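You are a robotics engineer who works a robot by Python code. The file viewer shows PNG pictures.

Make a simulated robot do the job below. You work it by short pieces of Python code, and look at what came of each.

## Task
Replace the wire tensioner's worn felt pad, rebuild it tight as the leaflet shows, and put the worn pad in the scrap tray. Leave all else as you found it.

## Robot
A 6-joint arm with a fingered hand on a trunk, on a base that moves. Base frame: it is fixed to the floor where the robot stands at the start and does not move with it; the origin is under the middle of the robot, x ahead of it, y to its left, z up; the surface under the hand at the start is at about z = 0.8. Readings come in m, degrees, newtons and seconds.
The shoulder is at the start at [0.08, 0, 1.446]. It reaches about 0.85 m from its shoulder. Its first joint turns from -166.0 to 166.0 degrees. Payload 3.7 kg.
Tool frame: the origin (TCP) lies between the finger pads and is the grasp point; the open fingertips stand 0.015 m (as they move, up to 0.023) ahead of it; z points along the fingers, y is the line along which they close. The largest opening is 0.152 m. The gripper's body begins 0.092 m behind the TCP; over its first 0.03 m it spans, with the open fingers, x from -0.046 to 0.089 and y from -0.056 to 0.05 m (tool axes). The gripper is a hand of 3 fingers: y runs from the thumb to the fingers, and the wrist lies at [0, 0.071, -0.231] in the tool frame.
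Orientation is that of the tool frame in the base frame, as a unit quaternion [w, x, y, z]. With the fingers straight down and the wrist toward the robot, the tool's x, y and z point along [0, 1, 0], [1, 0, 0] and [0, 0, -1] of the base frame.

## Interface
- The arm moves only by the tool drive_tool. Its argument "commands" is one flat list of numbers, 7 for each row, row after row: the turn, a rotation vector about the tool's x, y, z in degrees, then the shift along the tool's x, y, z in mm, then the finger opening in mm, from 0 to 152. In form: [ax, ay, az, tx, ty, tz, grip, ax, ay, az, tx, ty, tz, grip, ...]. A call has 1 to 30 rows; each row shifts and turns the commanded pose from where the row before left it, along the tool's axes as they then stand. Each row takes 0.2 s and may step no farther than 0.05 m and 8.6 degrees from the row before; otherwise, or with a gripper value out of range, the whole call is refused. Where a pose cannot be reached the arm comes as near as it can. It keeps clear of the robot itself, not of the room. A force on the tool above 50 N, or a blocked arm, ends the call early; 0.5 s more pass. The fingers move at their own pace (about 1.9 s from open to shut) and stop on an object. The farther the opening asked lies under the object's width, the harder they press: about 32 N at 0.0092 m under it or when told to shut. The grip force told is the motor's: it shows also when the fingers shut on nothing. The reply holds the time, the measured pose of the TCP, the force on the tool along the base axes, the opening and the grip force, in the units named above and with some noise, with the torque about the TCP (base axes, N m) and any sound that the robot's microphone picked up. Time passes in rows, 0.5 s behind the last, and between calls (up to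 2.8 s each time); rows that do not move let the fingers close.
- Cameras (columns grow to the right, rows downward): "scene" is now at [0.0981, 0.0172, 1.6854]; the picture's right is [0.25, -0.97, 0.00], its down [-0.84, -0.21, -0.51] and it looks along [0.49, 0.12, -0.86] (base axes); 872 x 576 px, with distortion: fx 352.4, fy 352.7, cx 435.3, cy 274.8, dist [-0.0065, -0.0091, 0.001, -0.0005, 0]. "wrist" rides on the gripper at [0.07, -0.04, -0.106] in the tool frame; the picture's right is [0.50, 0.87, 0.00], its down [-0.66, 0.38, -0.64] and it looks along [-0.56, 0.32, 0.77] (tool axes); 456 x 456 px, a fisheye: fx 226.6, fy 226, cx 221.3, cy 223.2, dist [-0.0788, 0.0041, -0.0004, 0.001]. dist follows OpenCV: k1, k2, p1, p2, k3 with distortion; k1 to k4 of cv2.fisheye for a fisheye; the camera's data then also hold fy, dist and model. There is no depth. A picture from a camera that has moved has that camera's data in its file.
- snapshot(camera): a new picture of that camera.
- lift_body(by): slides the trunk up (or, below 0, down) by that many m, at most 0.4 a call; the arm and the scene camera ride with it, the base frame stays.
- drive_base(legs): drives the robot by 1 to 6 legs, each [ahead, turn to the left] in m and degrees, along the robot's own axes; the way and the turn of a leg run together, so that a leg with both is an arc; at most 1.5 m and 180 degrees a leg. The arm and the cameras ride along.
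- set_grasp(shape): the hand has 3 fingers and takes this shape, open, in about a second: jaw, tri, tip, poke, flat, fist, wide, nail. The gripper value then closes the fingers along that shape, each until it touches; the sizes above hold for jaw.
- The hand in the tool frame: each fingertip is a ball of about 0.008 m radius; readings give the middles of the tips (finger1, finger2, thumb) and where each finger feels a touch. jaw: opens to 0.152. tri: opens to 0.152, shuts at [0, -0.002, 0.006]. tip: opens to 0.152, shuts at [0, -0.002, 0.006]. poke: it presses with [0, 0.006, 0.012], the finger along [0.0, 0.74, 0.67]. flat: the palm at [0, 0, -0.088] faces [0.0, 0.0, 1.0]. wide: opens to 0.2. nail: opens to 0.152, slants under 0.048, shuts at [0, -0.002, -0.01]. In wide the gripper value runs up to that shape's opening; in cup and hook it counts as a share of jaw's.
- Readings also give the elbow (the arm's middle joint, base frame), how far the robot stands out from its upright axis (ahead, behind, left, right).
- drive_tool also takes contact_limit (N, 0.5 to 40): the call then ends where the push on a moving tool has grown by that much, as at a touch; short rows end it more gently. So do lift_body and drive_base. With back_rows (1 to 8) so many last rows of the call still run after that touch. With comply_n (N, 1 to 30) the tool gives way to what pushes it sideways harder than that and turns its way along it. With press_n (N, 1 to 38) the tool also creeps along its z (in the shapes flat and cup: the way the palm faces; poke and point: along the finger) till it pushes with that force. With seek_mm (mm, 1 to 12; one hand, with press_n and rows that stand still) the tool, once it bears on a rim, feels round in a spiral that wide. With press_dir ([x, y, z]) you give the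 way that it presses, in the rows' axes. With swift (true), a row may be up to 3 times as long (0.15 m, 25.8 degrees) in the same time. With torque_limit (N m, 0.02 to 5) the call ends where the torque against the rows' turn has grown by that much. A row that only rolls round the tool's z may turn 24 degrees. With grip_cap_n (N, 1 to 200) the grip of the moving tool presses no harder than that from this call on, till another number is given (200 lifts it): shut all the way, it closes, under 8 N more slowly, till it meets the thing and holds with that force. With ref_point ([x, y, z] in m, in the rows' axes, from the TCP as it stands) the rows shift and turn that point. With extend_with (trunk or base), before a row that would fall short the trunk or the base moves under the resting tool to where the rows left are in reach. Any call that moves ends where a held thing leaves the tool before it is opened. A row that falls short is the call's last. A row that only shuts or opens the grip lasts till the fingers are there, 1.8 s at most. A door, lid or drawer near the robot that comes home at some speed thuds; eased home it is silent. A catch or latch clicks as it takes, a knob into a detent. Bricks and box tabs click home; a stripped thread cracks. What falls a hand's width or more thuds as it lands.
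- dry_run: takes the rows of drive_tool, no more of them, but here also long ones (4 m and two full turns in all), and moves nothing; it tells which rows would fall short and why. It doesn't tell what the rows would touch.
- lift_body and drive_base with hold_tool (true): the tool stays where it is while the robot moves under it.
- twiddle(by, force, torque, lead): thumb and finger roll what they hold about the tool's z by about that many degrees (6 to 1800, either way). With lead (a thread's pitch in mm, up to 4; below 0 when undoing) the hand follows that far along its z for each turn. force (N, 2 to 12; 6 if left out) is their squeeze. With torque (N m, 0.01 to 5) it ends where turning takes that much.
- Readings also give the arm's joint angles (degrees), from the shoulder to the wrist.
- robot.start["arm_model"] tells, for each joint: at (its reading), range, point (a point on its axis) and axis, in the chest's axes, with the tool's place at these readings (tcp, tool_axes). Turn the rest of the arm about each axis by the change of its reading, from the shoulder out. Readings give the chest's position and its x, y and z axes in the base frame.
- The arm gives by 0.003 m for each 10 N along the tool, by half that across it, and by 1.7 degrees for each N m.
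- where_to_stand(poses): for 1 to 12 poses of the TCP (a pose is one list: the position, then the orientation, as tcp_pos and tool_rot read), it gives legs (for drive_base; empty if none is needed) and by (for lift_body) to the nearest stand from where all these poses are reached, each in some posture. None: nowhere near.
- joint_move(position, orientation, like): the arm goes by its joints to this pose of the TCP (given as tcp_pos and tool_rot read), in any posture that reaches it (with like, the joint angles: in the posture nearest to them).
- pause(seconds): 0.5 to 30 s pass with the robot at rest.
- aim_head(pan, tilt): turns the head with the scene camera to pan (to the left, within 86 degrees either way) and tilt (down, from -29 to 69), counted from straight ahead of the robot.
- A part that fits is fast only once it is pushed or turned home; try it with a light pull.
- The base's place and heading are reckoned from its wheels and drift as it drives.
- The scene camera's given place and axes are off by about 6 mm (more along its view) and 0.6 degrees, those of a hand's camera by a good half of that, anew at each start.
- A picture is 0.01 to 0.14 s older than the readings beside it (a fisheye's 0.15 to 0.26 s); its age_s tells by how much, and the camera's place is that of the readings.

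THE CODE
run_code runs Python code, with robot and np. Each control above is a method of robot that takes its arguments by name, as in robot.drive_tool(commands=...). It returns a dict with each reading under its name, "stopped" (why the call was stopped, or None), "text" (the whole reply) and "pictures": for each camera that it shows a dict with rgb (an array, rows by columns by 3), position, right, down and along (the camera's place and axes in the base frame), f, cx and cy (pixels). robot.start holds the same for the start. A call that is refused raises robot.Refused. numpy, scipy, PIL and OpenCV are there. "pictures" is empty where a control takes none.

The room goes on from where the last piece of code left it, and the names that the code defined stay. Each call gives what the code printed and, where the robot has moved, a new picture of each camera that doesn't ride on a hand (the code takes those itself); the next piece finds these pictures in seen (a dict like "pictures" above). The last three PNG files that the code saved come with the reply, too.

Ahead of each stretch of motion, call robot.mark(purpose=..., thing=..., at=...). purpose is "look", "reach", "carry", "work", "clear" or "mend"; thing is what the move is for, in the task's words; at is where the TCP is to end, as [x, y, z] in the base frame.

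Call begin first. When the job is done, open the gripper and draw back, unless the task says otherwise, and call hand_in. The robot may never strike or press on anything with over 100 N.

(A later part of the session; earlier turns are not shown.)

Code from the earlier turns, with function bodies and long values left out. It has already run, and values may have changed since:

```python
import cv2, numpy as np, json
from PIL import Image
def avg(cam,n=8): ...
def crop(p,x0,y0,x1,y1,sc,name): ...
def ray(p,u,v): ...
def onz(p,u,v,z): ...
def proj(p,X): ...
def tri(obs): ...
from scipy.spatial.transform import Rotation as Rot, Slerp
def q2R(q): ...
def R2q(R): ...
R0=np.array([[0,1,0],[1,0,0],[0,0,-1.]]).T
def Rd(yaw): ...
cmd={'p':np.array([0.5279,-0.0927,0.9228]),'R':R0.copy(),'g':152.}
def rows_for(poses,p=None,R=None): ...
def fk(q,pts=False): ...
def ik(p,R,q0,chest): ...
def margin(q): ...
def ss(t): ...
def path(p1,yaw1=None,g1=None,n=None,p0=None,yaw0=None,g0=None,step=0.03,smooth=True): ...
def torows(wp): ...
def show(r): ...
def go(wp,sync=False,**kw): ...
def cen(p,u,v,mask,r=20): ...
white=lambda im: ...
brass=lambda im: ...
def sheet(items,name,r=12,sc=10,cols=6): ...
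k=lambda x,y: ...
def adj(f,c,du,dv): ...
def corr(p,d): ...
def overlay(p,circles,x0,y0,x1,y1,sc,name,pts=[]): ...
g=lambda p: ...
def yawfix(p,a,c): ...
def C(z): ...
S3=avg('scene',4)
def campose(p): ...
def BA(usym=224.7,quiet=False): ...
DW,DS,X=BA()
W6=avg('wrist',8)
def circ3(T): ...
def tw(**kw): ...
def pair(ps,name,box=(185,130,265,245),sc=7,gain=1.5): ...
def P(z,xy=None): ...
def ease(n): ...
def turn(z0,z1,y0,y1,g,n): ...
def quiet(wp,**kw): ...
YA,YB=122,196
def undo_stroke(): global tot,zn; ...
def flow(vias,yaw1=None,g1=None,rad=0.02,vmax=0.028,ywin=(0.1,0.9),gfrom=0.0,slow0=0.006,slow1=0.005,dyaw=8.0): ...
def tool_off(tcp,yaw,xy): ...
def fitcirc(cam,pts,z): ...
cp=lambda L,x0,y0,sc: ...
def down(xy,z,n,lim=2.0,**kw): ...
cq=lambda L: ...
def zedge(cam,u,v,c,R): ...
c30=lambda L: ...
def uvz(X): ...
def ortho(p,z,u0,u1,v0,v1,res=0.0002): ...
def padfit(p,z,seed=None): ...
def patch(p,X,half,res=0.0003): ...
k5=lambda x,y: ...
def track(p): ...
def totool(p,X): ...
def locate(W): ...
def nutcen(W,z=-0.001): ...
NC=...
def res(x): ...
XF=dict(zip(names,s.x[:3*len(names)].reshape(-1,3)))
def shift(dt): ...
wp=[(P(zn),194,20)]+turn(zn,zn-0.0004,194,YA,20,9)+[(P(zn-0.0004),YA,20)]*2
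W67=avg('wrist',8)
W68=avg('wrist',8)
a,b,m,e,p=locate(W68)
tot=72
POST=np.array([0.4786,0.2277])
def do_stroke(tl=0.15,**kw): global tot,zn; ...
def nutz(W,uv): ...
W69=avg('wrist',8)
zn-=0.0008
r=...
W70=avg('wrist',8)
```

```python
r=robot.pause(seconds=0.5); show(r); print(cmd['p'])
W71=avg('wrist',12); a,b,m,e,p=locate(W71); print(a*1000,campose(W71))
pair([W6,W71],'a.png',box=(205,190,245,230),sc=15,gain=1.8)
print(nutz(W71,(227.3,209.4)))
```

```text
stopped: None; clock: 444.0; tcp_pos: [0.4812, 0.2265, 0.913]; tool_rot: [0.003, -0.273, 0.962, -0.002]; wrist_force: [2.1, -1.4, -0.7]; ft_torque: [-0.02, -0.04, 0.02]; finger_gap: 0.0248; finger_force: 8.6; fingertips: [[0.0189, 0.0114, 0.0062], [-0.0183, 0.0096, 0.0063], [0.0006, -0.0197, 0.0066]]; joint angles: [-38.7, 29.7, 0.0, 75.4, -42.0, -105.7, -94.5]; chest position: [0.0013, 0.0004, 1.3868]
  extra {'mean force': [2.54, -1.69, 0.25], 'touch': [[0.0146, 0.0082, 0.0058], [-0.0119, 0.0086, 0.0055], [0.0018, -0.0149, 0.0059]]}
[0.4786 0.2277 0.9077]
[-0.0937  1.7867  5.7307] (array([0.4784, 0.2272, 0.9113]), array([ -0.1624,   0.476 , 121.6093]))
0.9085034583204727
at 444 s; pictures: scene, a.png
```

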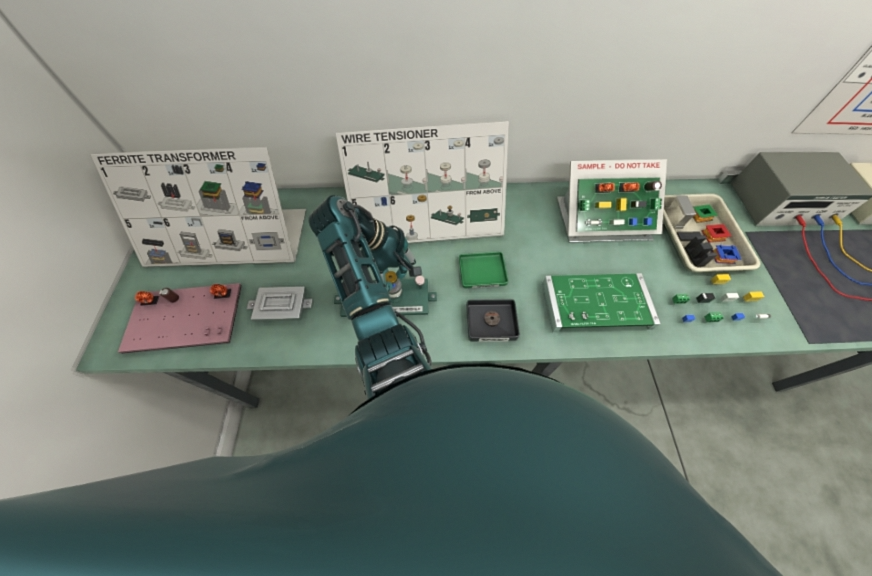

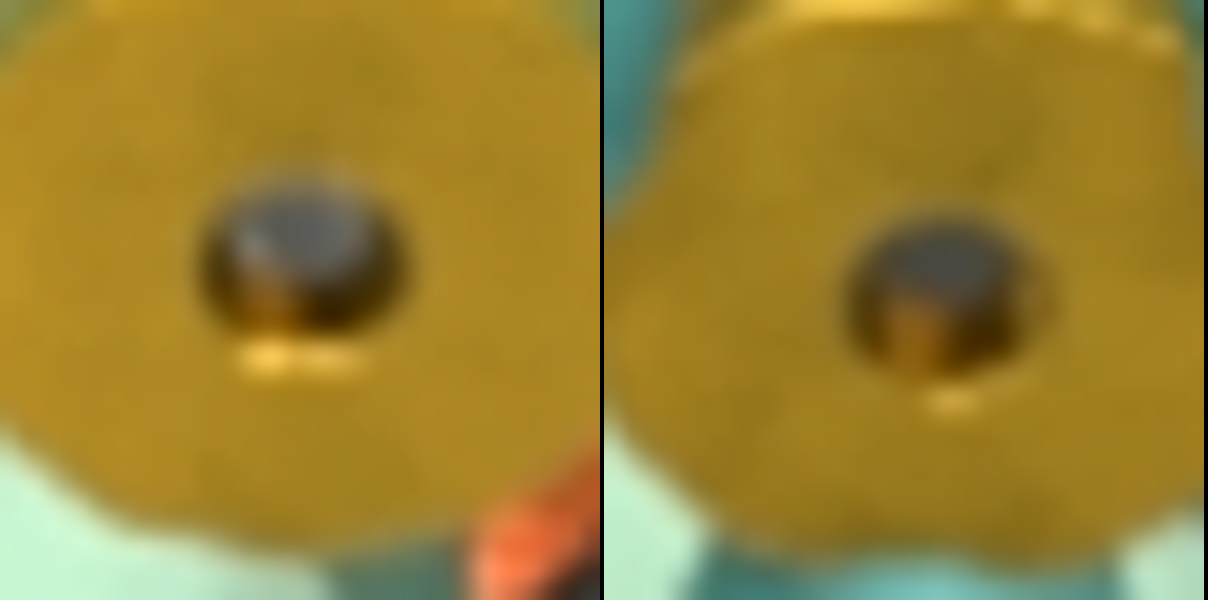

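```python
cmd['p'][2]=0.9110; zn=0.9082
for i in range(6):
    r=do_stroke(tl=0.15,grip_cap_n=14)
    if r['stopped'] or abs(r['ft_torque'][2])>0.11: break
print(tot,zn); print(r['text'])
W72=avg('wrist',8); pair([W71,W72],'a.png',box=(190,135,260,240),sc=9,gain=1.4)
```

```text
None 448.7 [0.479, 0.2269, 0.9102] yaw [ -0.2   0.3 122. ] F [-2.1, -0.5, -1.1] T [0.0, 0.08, 0.01] gap 0.0278 10.2 c [-0.4 -0.5] 20.6 tz [0.0066, 0.0063, 0.0054] [0.4796 0.2267] {}
None 454.1 [0.4795, 0.2274, 0.9105] yaw [ -0.2   0.2 121.8] F [0.0, 0.8, 0.2] T [0.01, 0.01, 0.08] gap 0.0287 13.7 c [0.1 0.1] 21.2 tz [0.0051, 0.0053, 0.0054] [0.4793 0.2274] {}
stopped in row 16: the torque grew by the amount asked; the commanded pose is now the measured one 459.4 [0.4785, 0.2256, 0.9098] yaw [ -0.3   0.1 133.7] F [0.0, -1.2, -0.3] T [0.02, -0.04, -0.01] gap 0.027 14.2 c [-1.5  1.2] 20.3 tz [0.0052, 0.0064, 0.0043] [0.4788 0.2275] {}
1552 0.9074199999999999
clock: 459.4
tcp_pos: [0.4785, 0.2256, 0.9098]
tool_rot: [0.003, -0.372, 0.928, 0.0]
wrist_force: [0.0, -1.2, -0.3]
ft_torque: [0.02, -0.04, -0.01]
finger_gap: 0.027
finger_force: 14.2
shape: tip
fingertips: [[0.0169, 0.0098, 0.0052], [-0.0193, 0.0111, 0.0064], [0.0004, -0.019, 0.0043]]
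touch: [[0.0121, 0.008, 0.0056], [-0.0139, 0.0095, 0.0053], [-0.0021, -0.0149, 0.0054]]
joint angles: [-38.5, 26.6, 0.0, 80.2, -40.6, -99.2, -104.6]
elbow: [0.2236, 0.1148, 1.0979]
joints allow a turn about the tool's z of: [30.0, -60.0]
trunk travel left (down, up): [-0.748, 0.092]
robot x, y, heading: [-0.0014, 0.0016, 0.1]
stands out: [0.531, 0.268, 0.338, 0.304]
chest position: [-0.0003, -0.0003, 1.3874]
chest axes: [[1.0, 0.0, 0.0], [0.0, 1.0, 0.0004], [0.0, -0.0004, 1.0]]
head pan, tilt: [14.2, 59.5]
stopped in row 16: the torque grew by the amount asked; the commanded pose is now the measured one
at 459 s; pictures: scene, a.png
```

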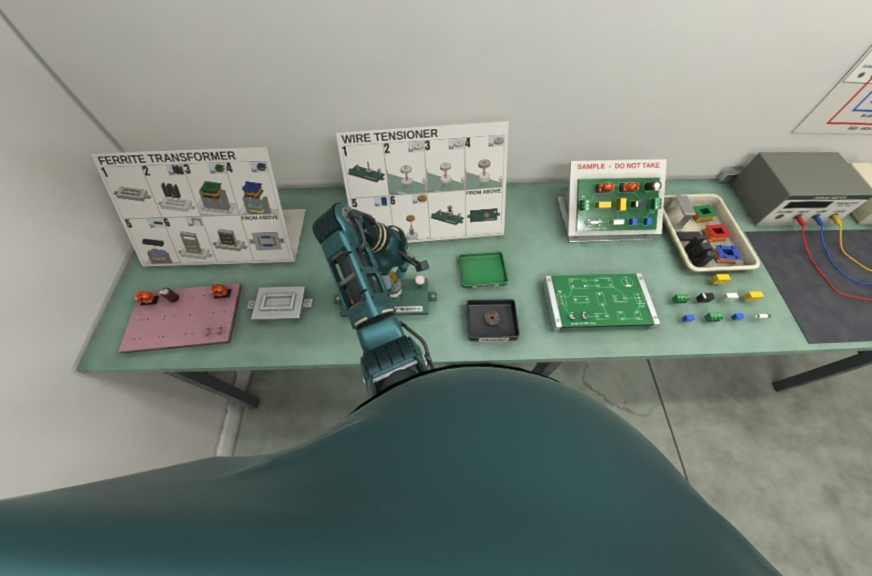

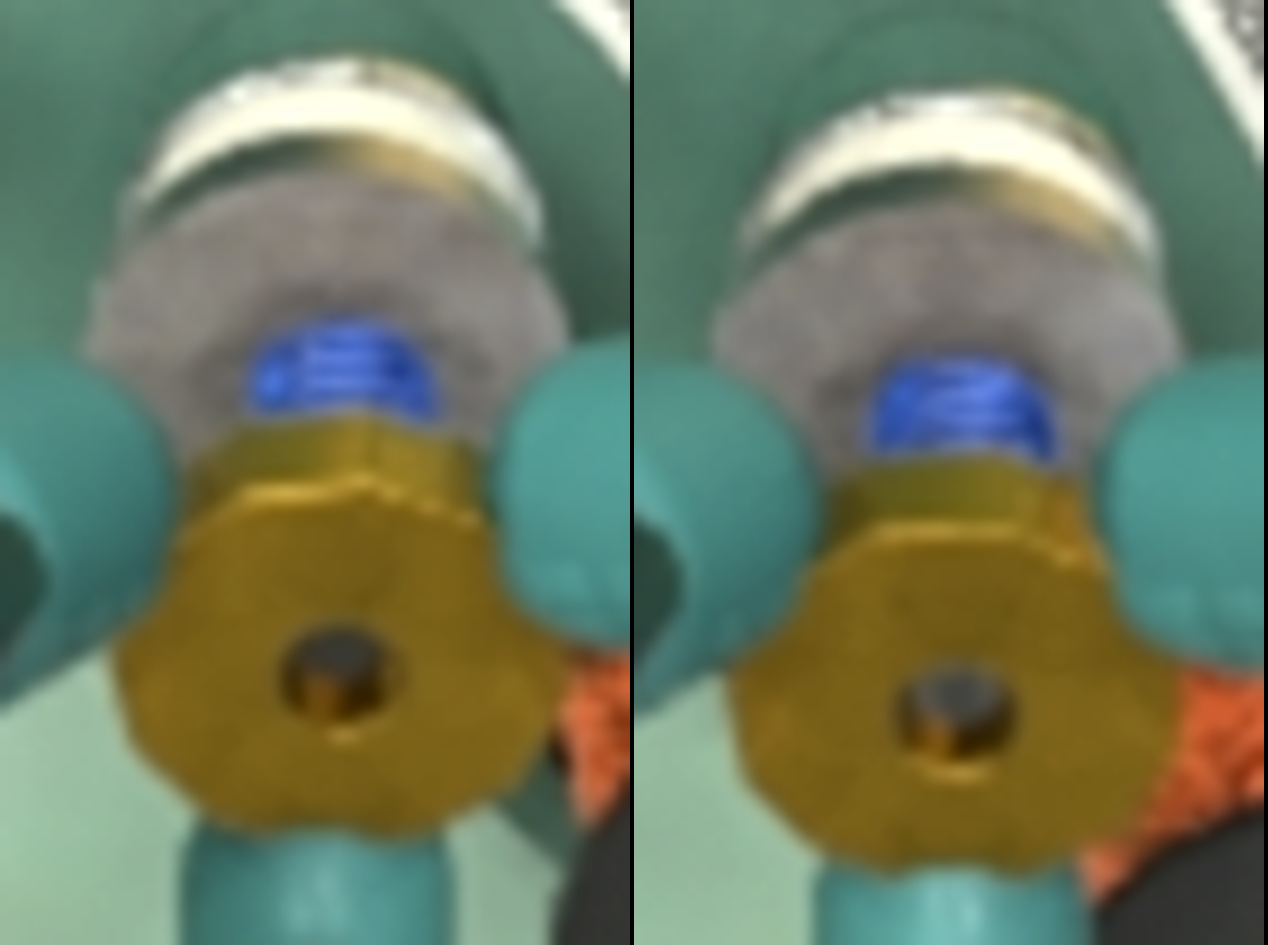

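```python
tp,e=campose(W72); print(tp,e)
cmd['p']=(tp+np.array(r['tcp_pos']))/2; cmd['R']=Rot.from_euler('xyz',[e[0],e[1],133.7],degrees=True).as_matrix()@R0; cmd['yaw']=133.7
pc=cmd['p'].copy()
wp=[(pc,133.7-1.75*i,20) for i in range(1,9)]; wp+=[wp[-1]]*2
print(robot.dry_run(commands=torows(wp))['text'])
r=quiet(wp,torque_limit=0.3,grip_cap_n=20); print(r['text'])
W73=avg('wrist',10); pair([W72,W73],'a.png',box=(190,135,260,240),sc=9,gain=1.4)
```

```text
[0.4775 0.2264 0.9086] [ -0.2148   0.2284 133.5673]
every row is in reach
fingertips at the last pose, as now bent (base frame): [[0.459, 0.227, 0.904], [0.489, 0.245, 0.903], [0.488, 0.21, 0.904]]
stopped in row 4: the torque grew by the amount asked; the commanded pose is now the measured one 461.1 [0.4783, 0.2254, 0.9095] yaw [ -0.4   0.  128.8] F [-0.7, -0.3, 1.4] T [0.02, 0.0, 0.29] gap 0.0275 20.0 c [-1.6  1.3] 20.4 tz [0.0052, 0.005, 0.0043] [0.4787 0.2274] {}
clock: 461.1
tcp_pos: [0.4783, 0.2254, 0.9095]
tool_rot: [0.003, -0.332, 0.943, 0.001]
wrist_force: [-0.7, -0.3, 1.4]
ft_torque: [0.02, 0.0, 0.29]
finger_gap: 0.0275
finger_force: 20.0
shape: tip
fingertips: [[0.0169, 0.0098, 0.0052], [-0.019, 0.0118, 0.005], [0.0004, -0.019, 0.0043]]
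touch: [[0.0123, 0.0082, 0.0048], [-0.0147, 0.0086, 0.005], [-0.001, -0.0142, 0.0048]]
joint angles: [-38.4, 27.6, 0.0, 78.3, -41.1, -101.8, -100.4]
elbow: [0.2271, 0.1168, 1.103]
joints allow a turn about the tool's z of: [20.0, -70.0]
trunk travel left (down, up): [-0.748, 0.092]
robot x, y, heading: [-0.0014, 0.0016, 0.1]
stands out: [0.53, 0.268, 0.342, 0.304]
chest position: [-0.0004, 0.0001, 1.3873]
chest axes: [[1.0, 0.0001, 0.0001], [-0.0001, 1.0, 0.0001], [-0.0001, -0.0001, 1.0]]
head pan, tilt: [14.2, 59.5]
stopped in row 4: the torque grew by the amount asked; the commanded pose is now the measured one
at 461 s; pictures: scene, a.png
```

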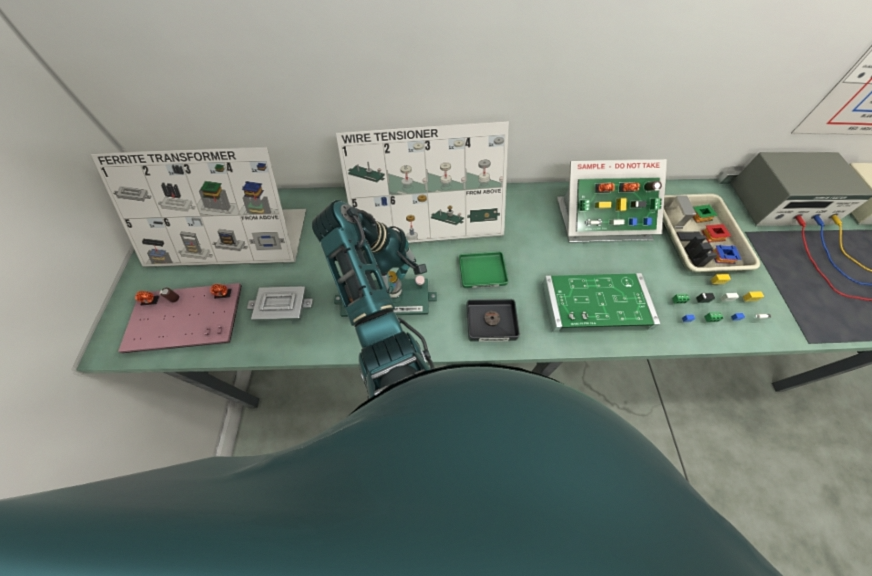

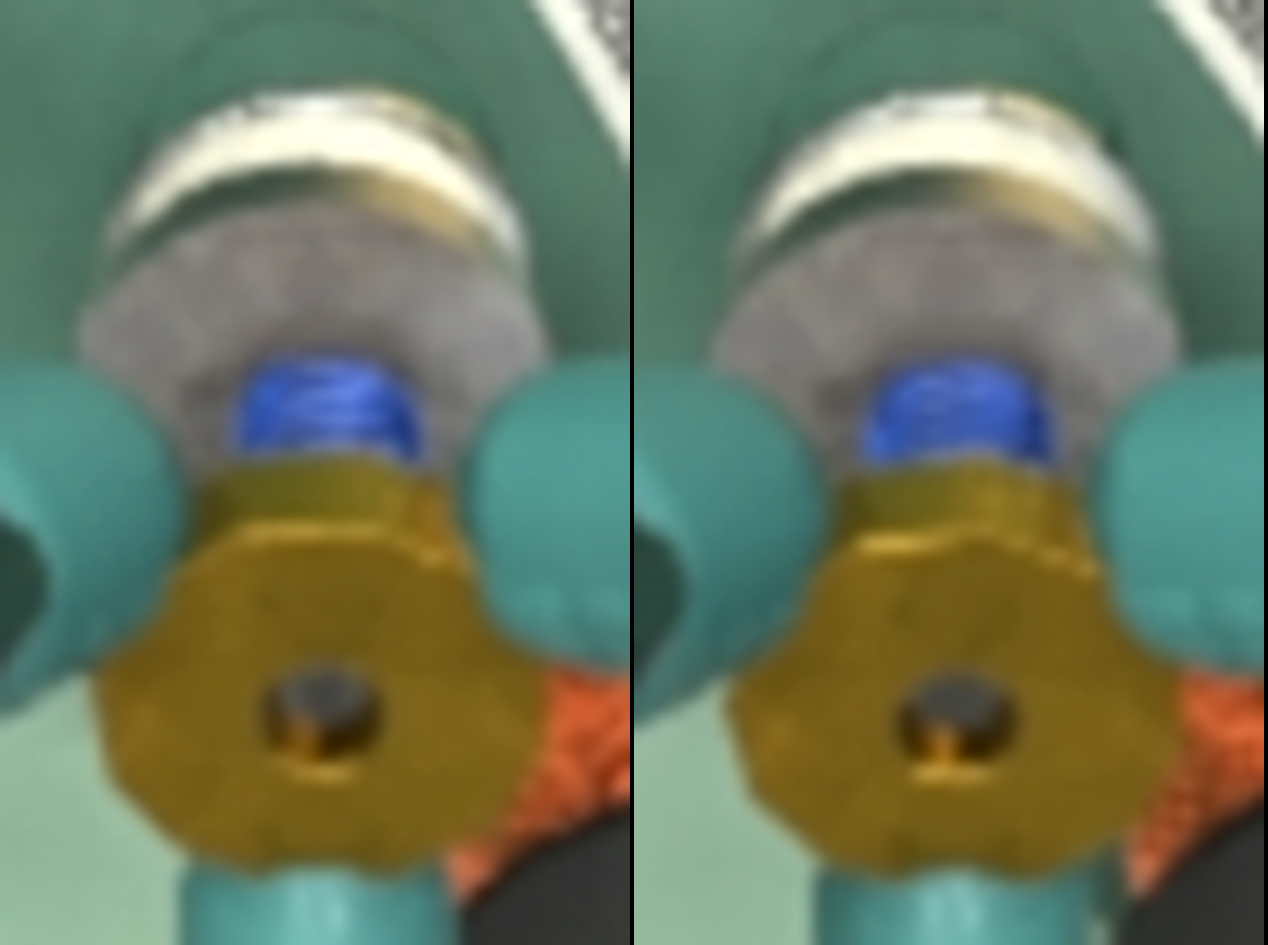

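```python
print(nutz(W73,(225.4,214.5)))
tp,e=campose(W73)
cmd['p']=(tp+np.array(r['tcp_pos']))/2; cmd['R']=Rot.from_euler('xyz',[e[0],e[1],128.8],degrees=True).as_matrix()@R0; cmd['yaw']=128.8
END=np.array([0.47,0.09,0.975])
robot.mark(purpose='clear',thing="wire tensioner's nut",at=END.tolist())
p0=cmd['p'].copy()
wp=[(p0,128.8,56)]; cmd['g']=56
wp+=flow([P(0.965,p0[:2]),END],yaw1=145,g1=90,gfrom=0.3,rad=[0.025],vmax=0.026); wp+=[wp[-1]]*2
print(robot.dry_run(commands=torows(wp))['text'])
r=quiet(wp,grip_cap_n=200)
W74=avg('wrist',12); S9=avg('scene',8)
crop(W74,0,0,456,456,2.4,'a.png')
u,v=proj(corr(W74,DW),[0.478,0.229,0.865]).astype(int); crop(W74,u-45,v-55,u+45,v+55,9,'b.png')
```

```text
0.9079814198547776
every row is in reach
fingertips at the last pose, as now bent (base frame): [[0.451, 0.082, 0.969], [0.471, 0.112, 0.97], [0.484, 0.079, 0.969]]
None 464.0 [0.4676, 0.0903, 0.9737] yaw [ -0.3   0.  144.1] F [-0.2, 0.28, -0.05] T [0.04, -0.02, 0.01] gap 0.0892 0.0 c [0.5 0.3] 52.8 tz [0.0053, 0.006, 0.0061] [0.4671 0.0901] {}
at 464 s; pictures: scene, a.png, b.png
```

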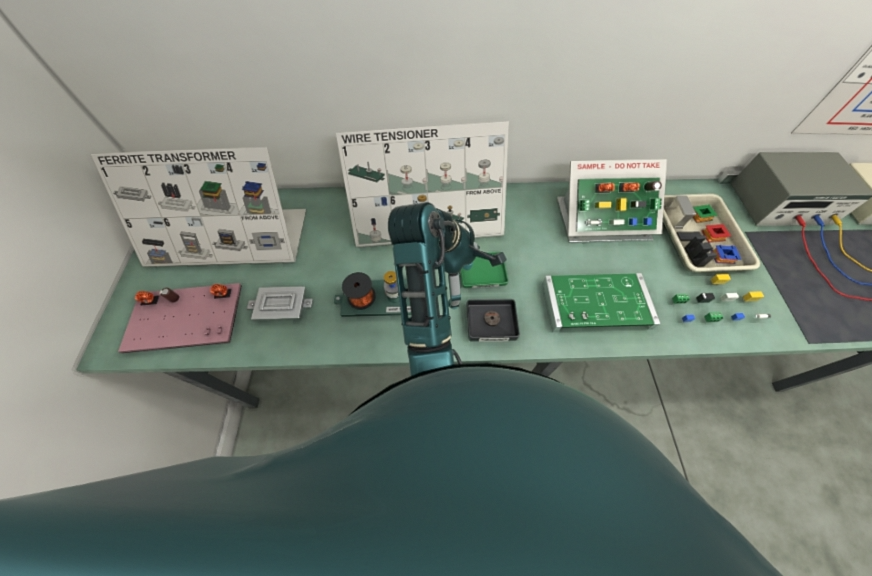

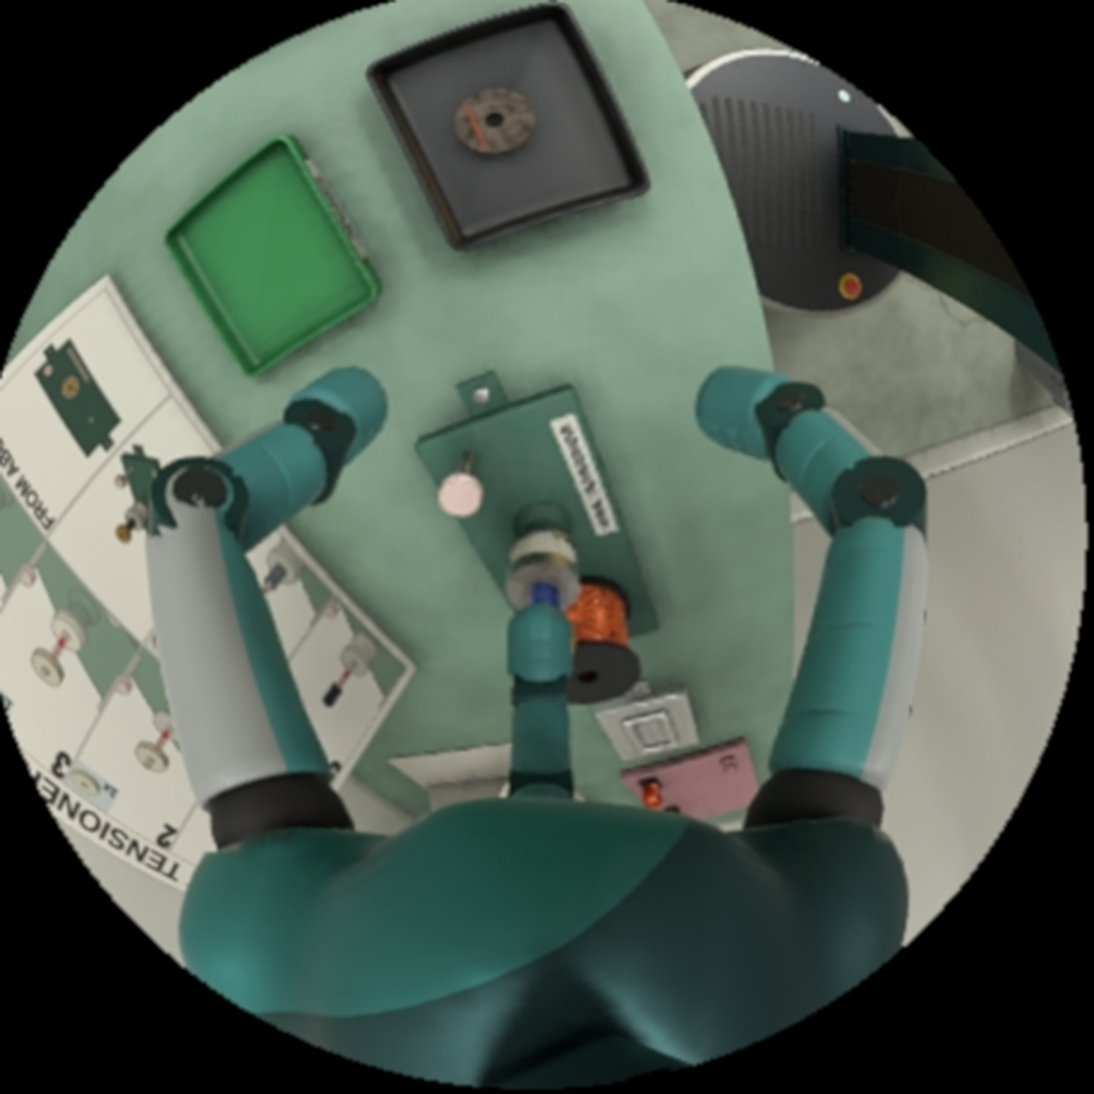

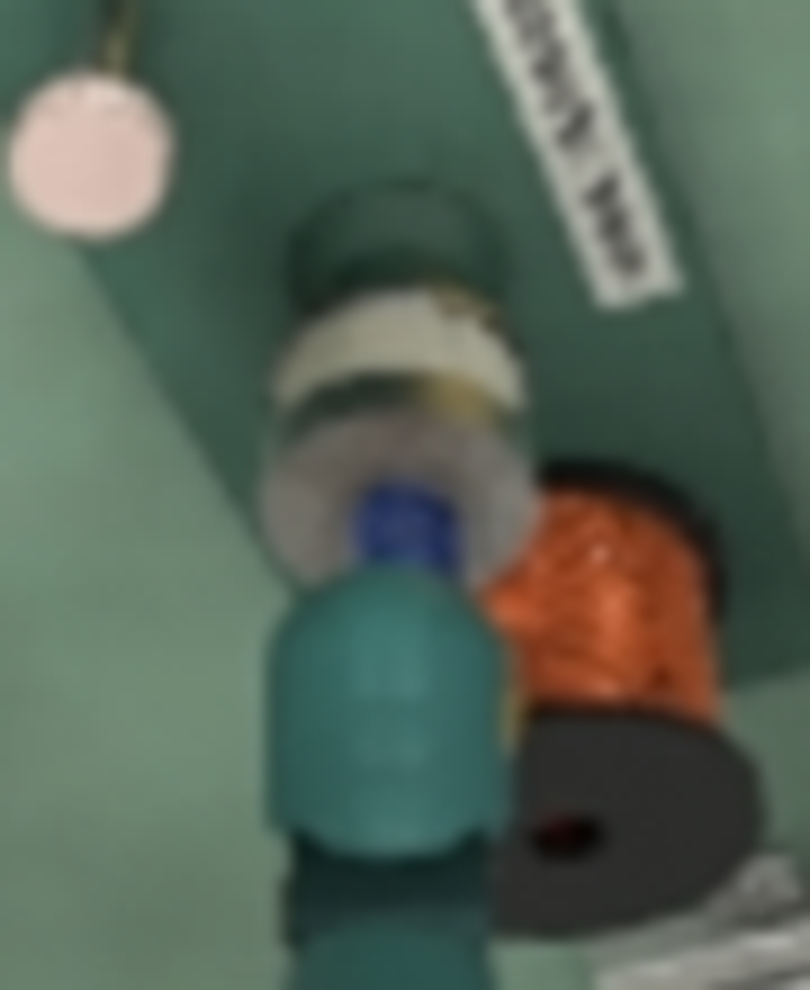

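```python
a_=S3['rgb'].astype(float); b_=S9['rgb'].astype(float)
d=np.clip(np.abs(a_-b_).max(2)*3,0,255).astype(np.uint8)
Image.fromarray(d).crop((60,110,872,380)).resize((1462,486)).save('a.png')
im=Image.new('RGB',(1204,900))
for i,p in enumerate((S3,S9)): im.paste(Image.fromarray(p['rgb']).crop((450,240,530,360)).resize((600,900),Image.LANCZOS),(604*i,0))
im.save('b.png')
pts=np.float32([(467,299.5),(513.5,298),(519,335),(469,337),(507,282),(462,286),(355.5,284)]).reshape(-1,1,2)
n,st,_=cv2.calcOpticalFlowPyrLK(g(S3),g(S9),pts,None,winSize=(11,11),maxLevel=1); print((n-pts).reshape(-1,2).round(1))
```

```text
[[-0.2  1.2]
 [ 0.5  1.7]
 [ 0.1  2.1]
 [-0.1  1.7]
 [-0.2  0.1]
 [ 0.8  0.3]
 [26.5  8.2]]
at 464 s; pictures: a.png, b.png
```

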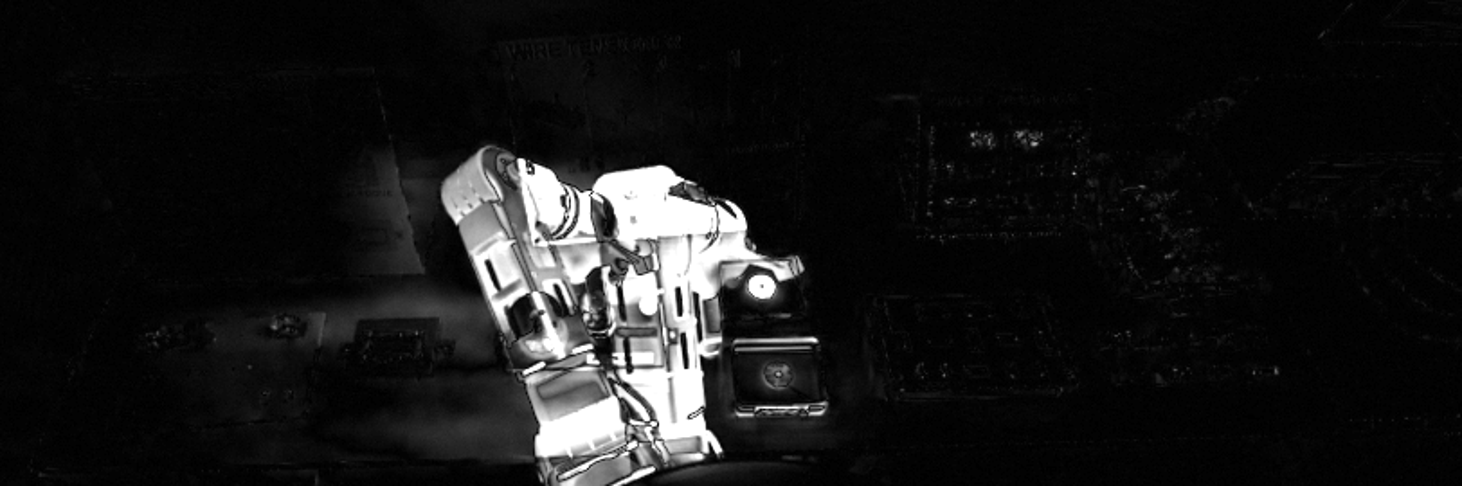

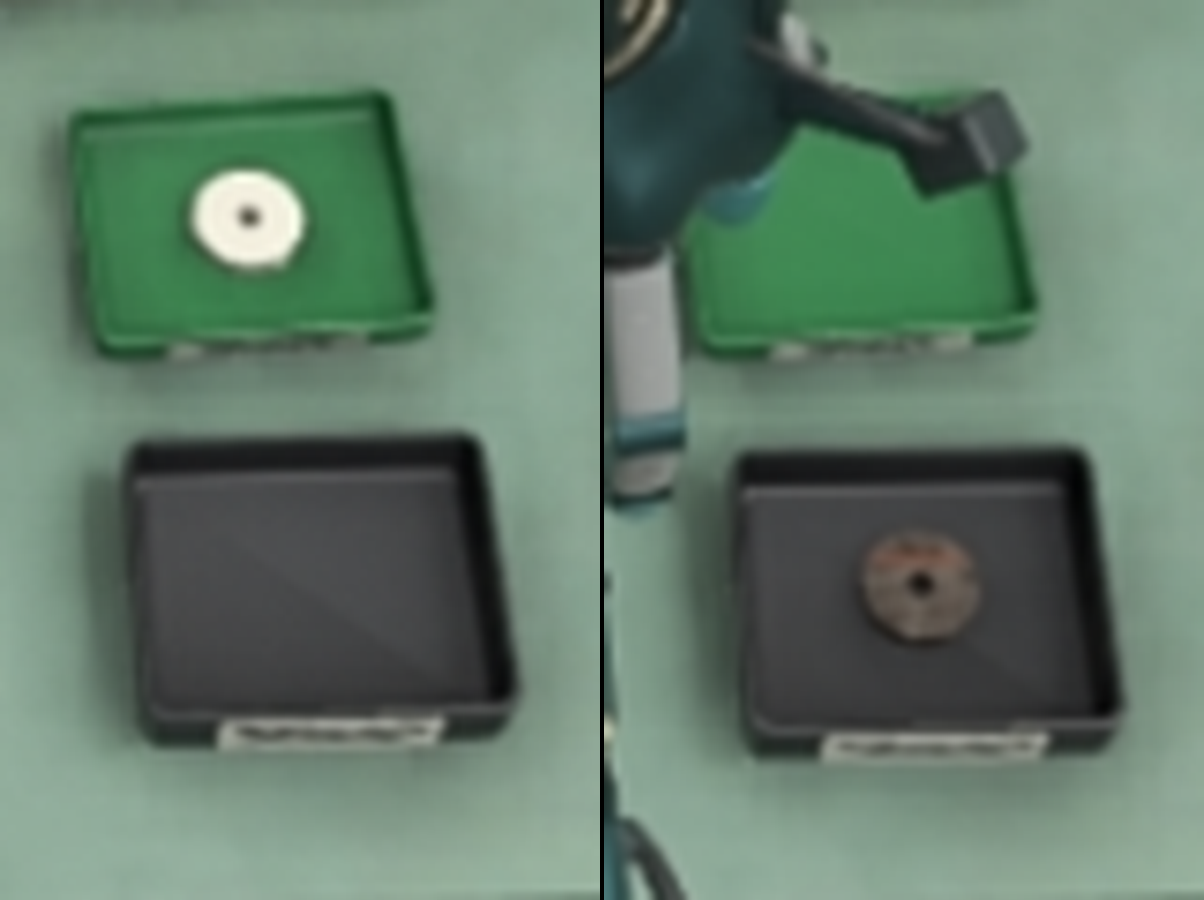

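Request:
hand_in()

```text
Handed in.
```

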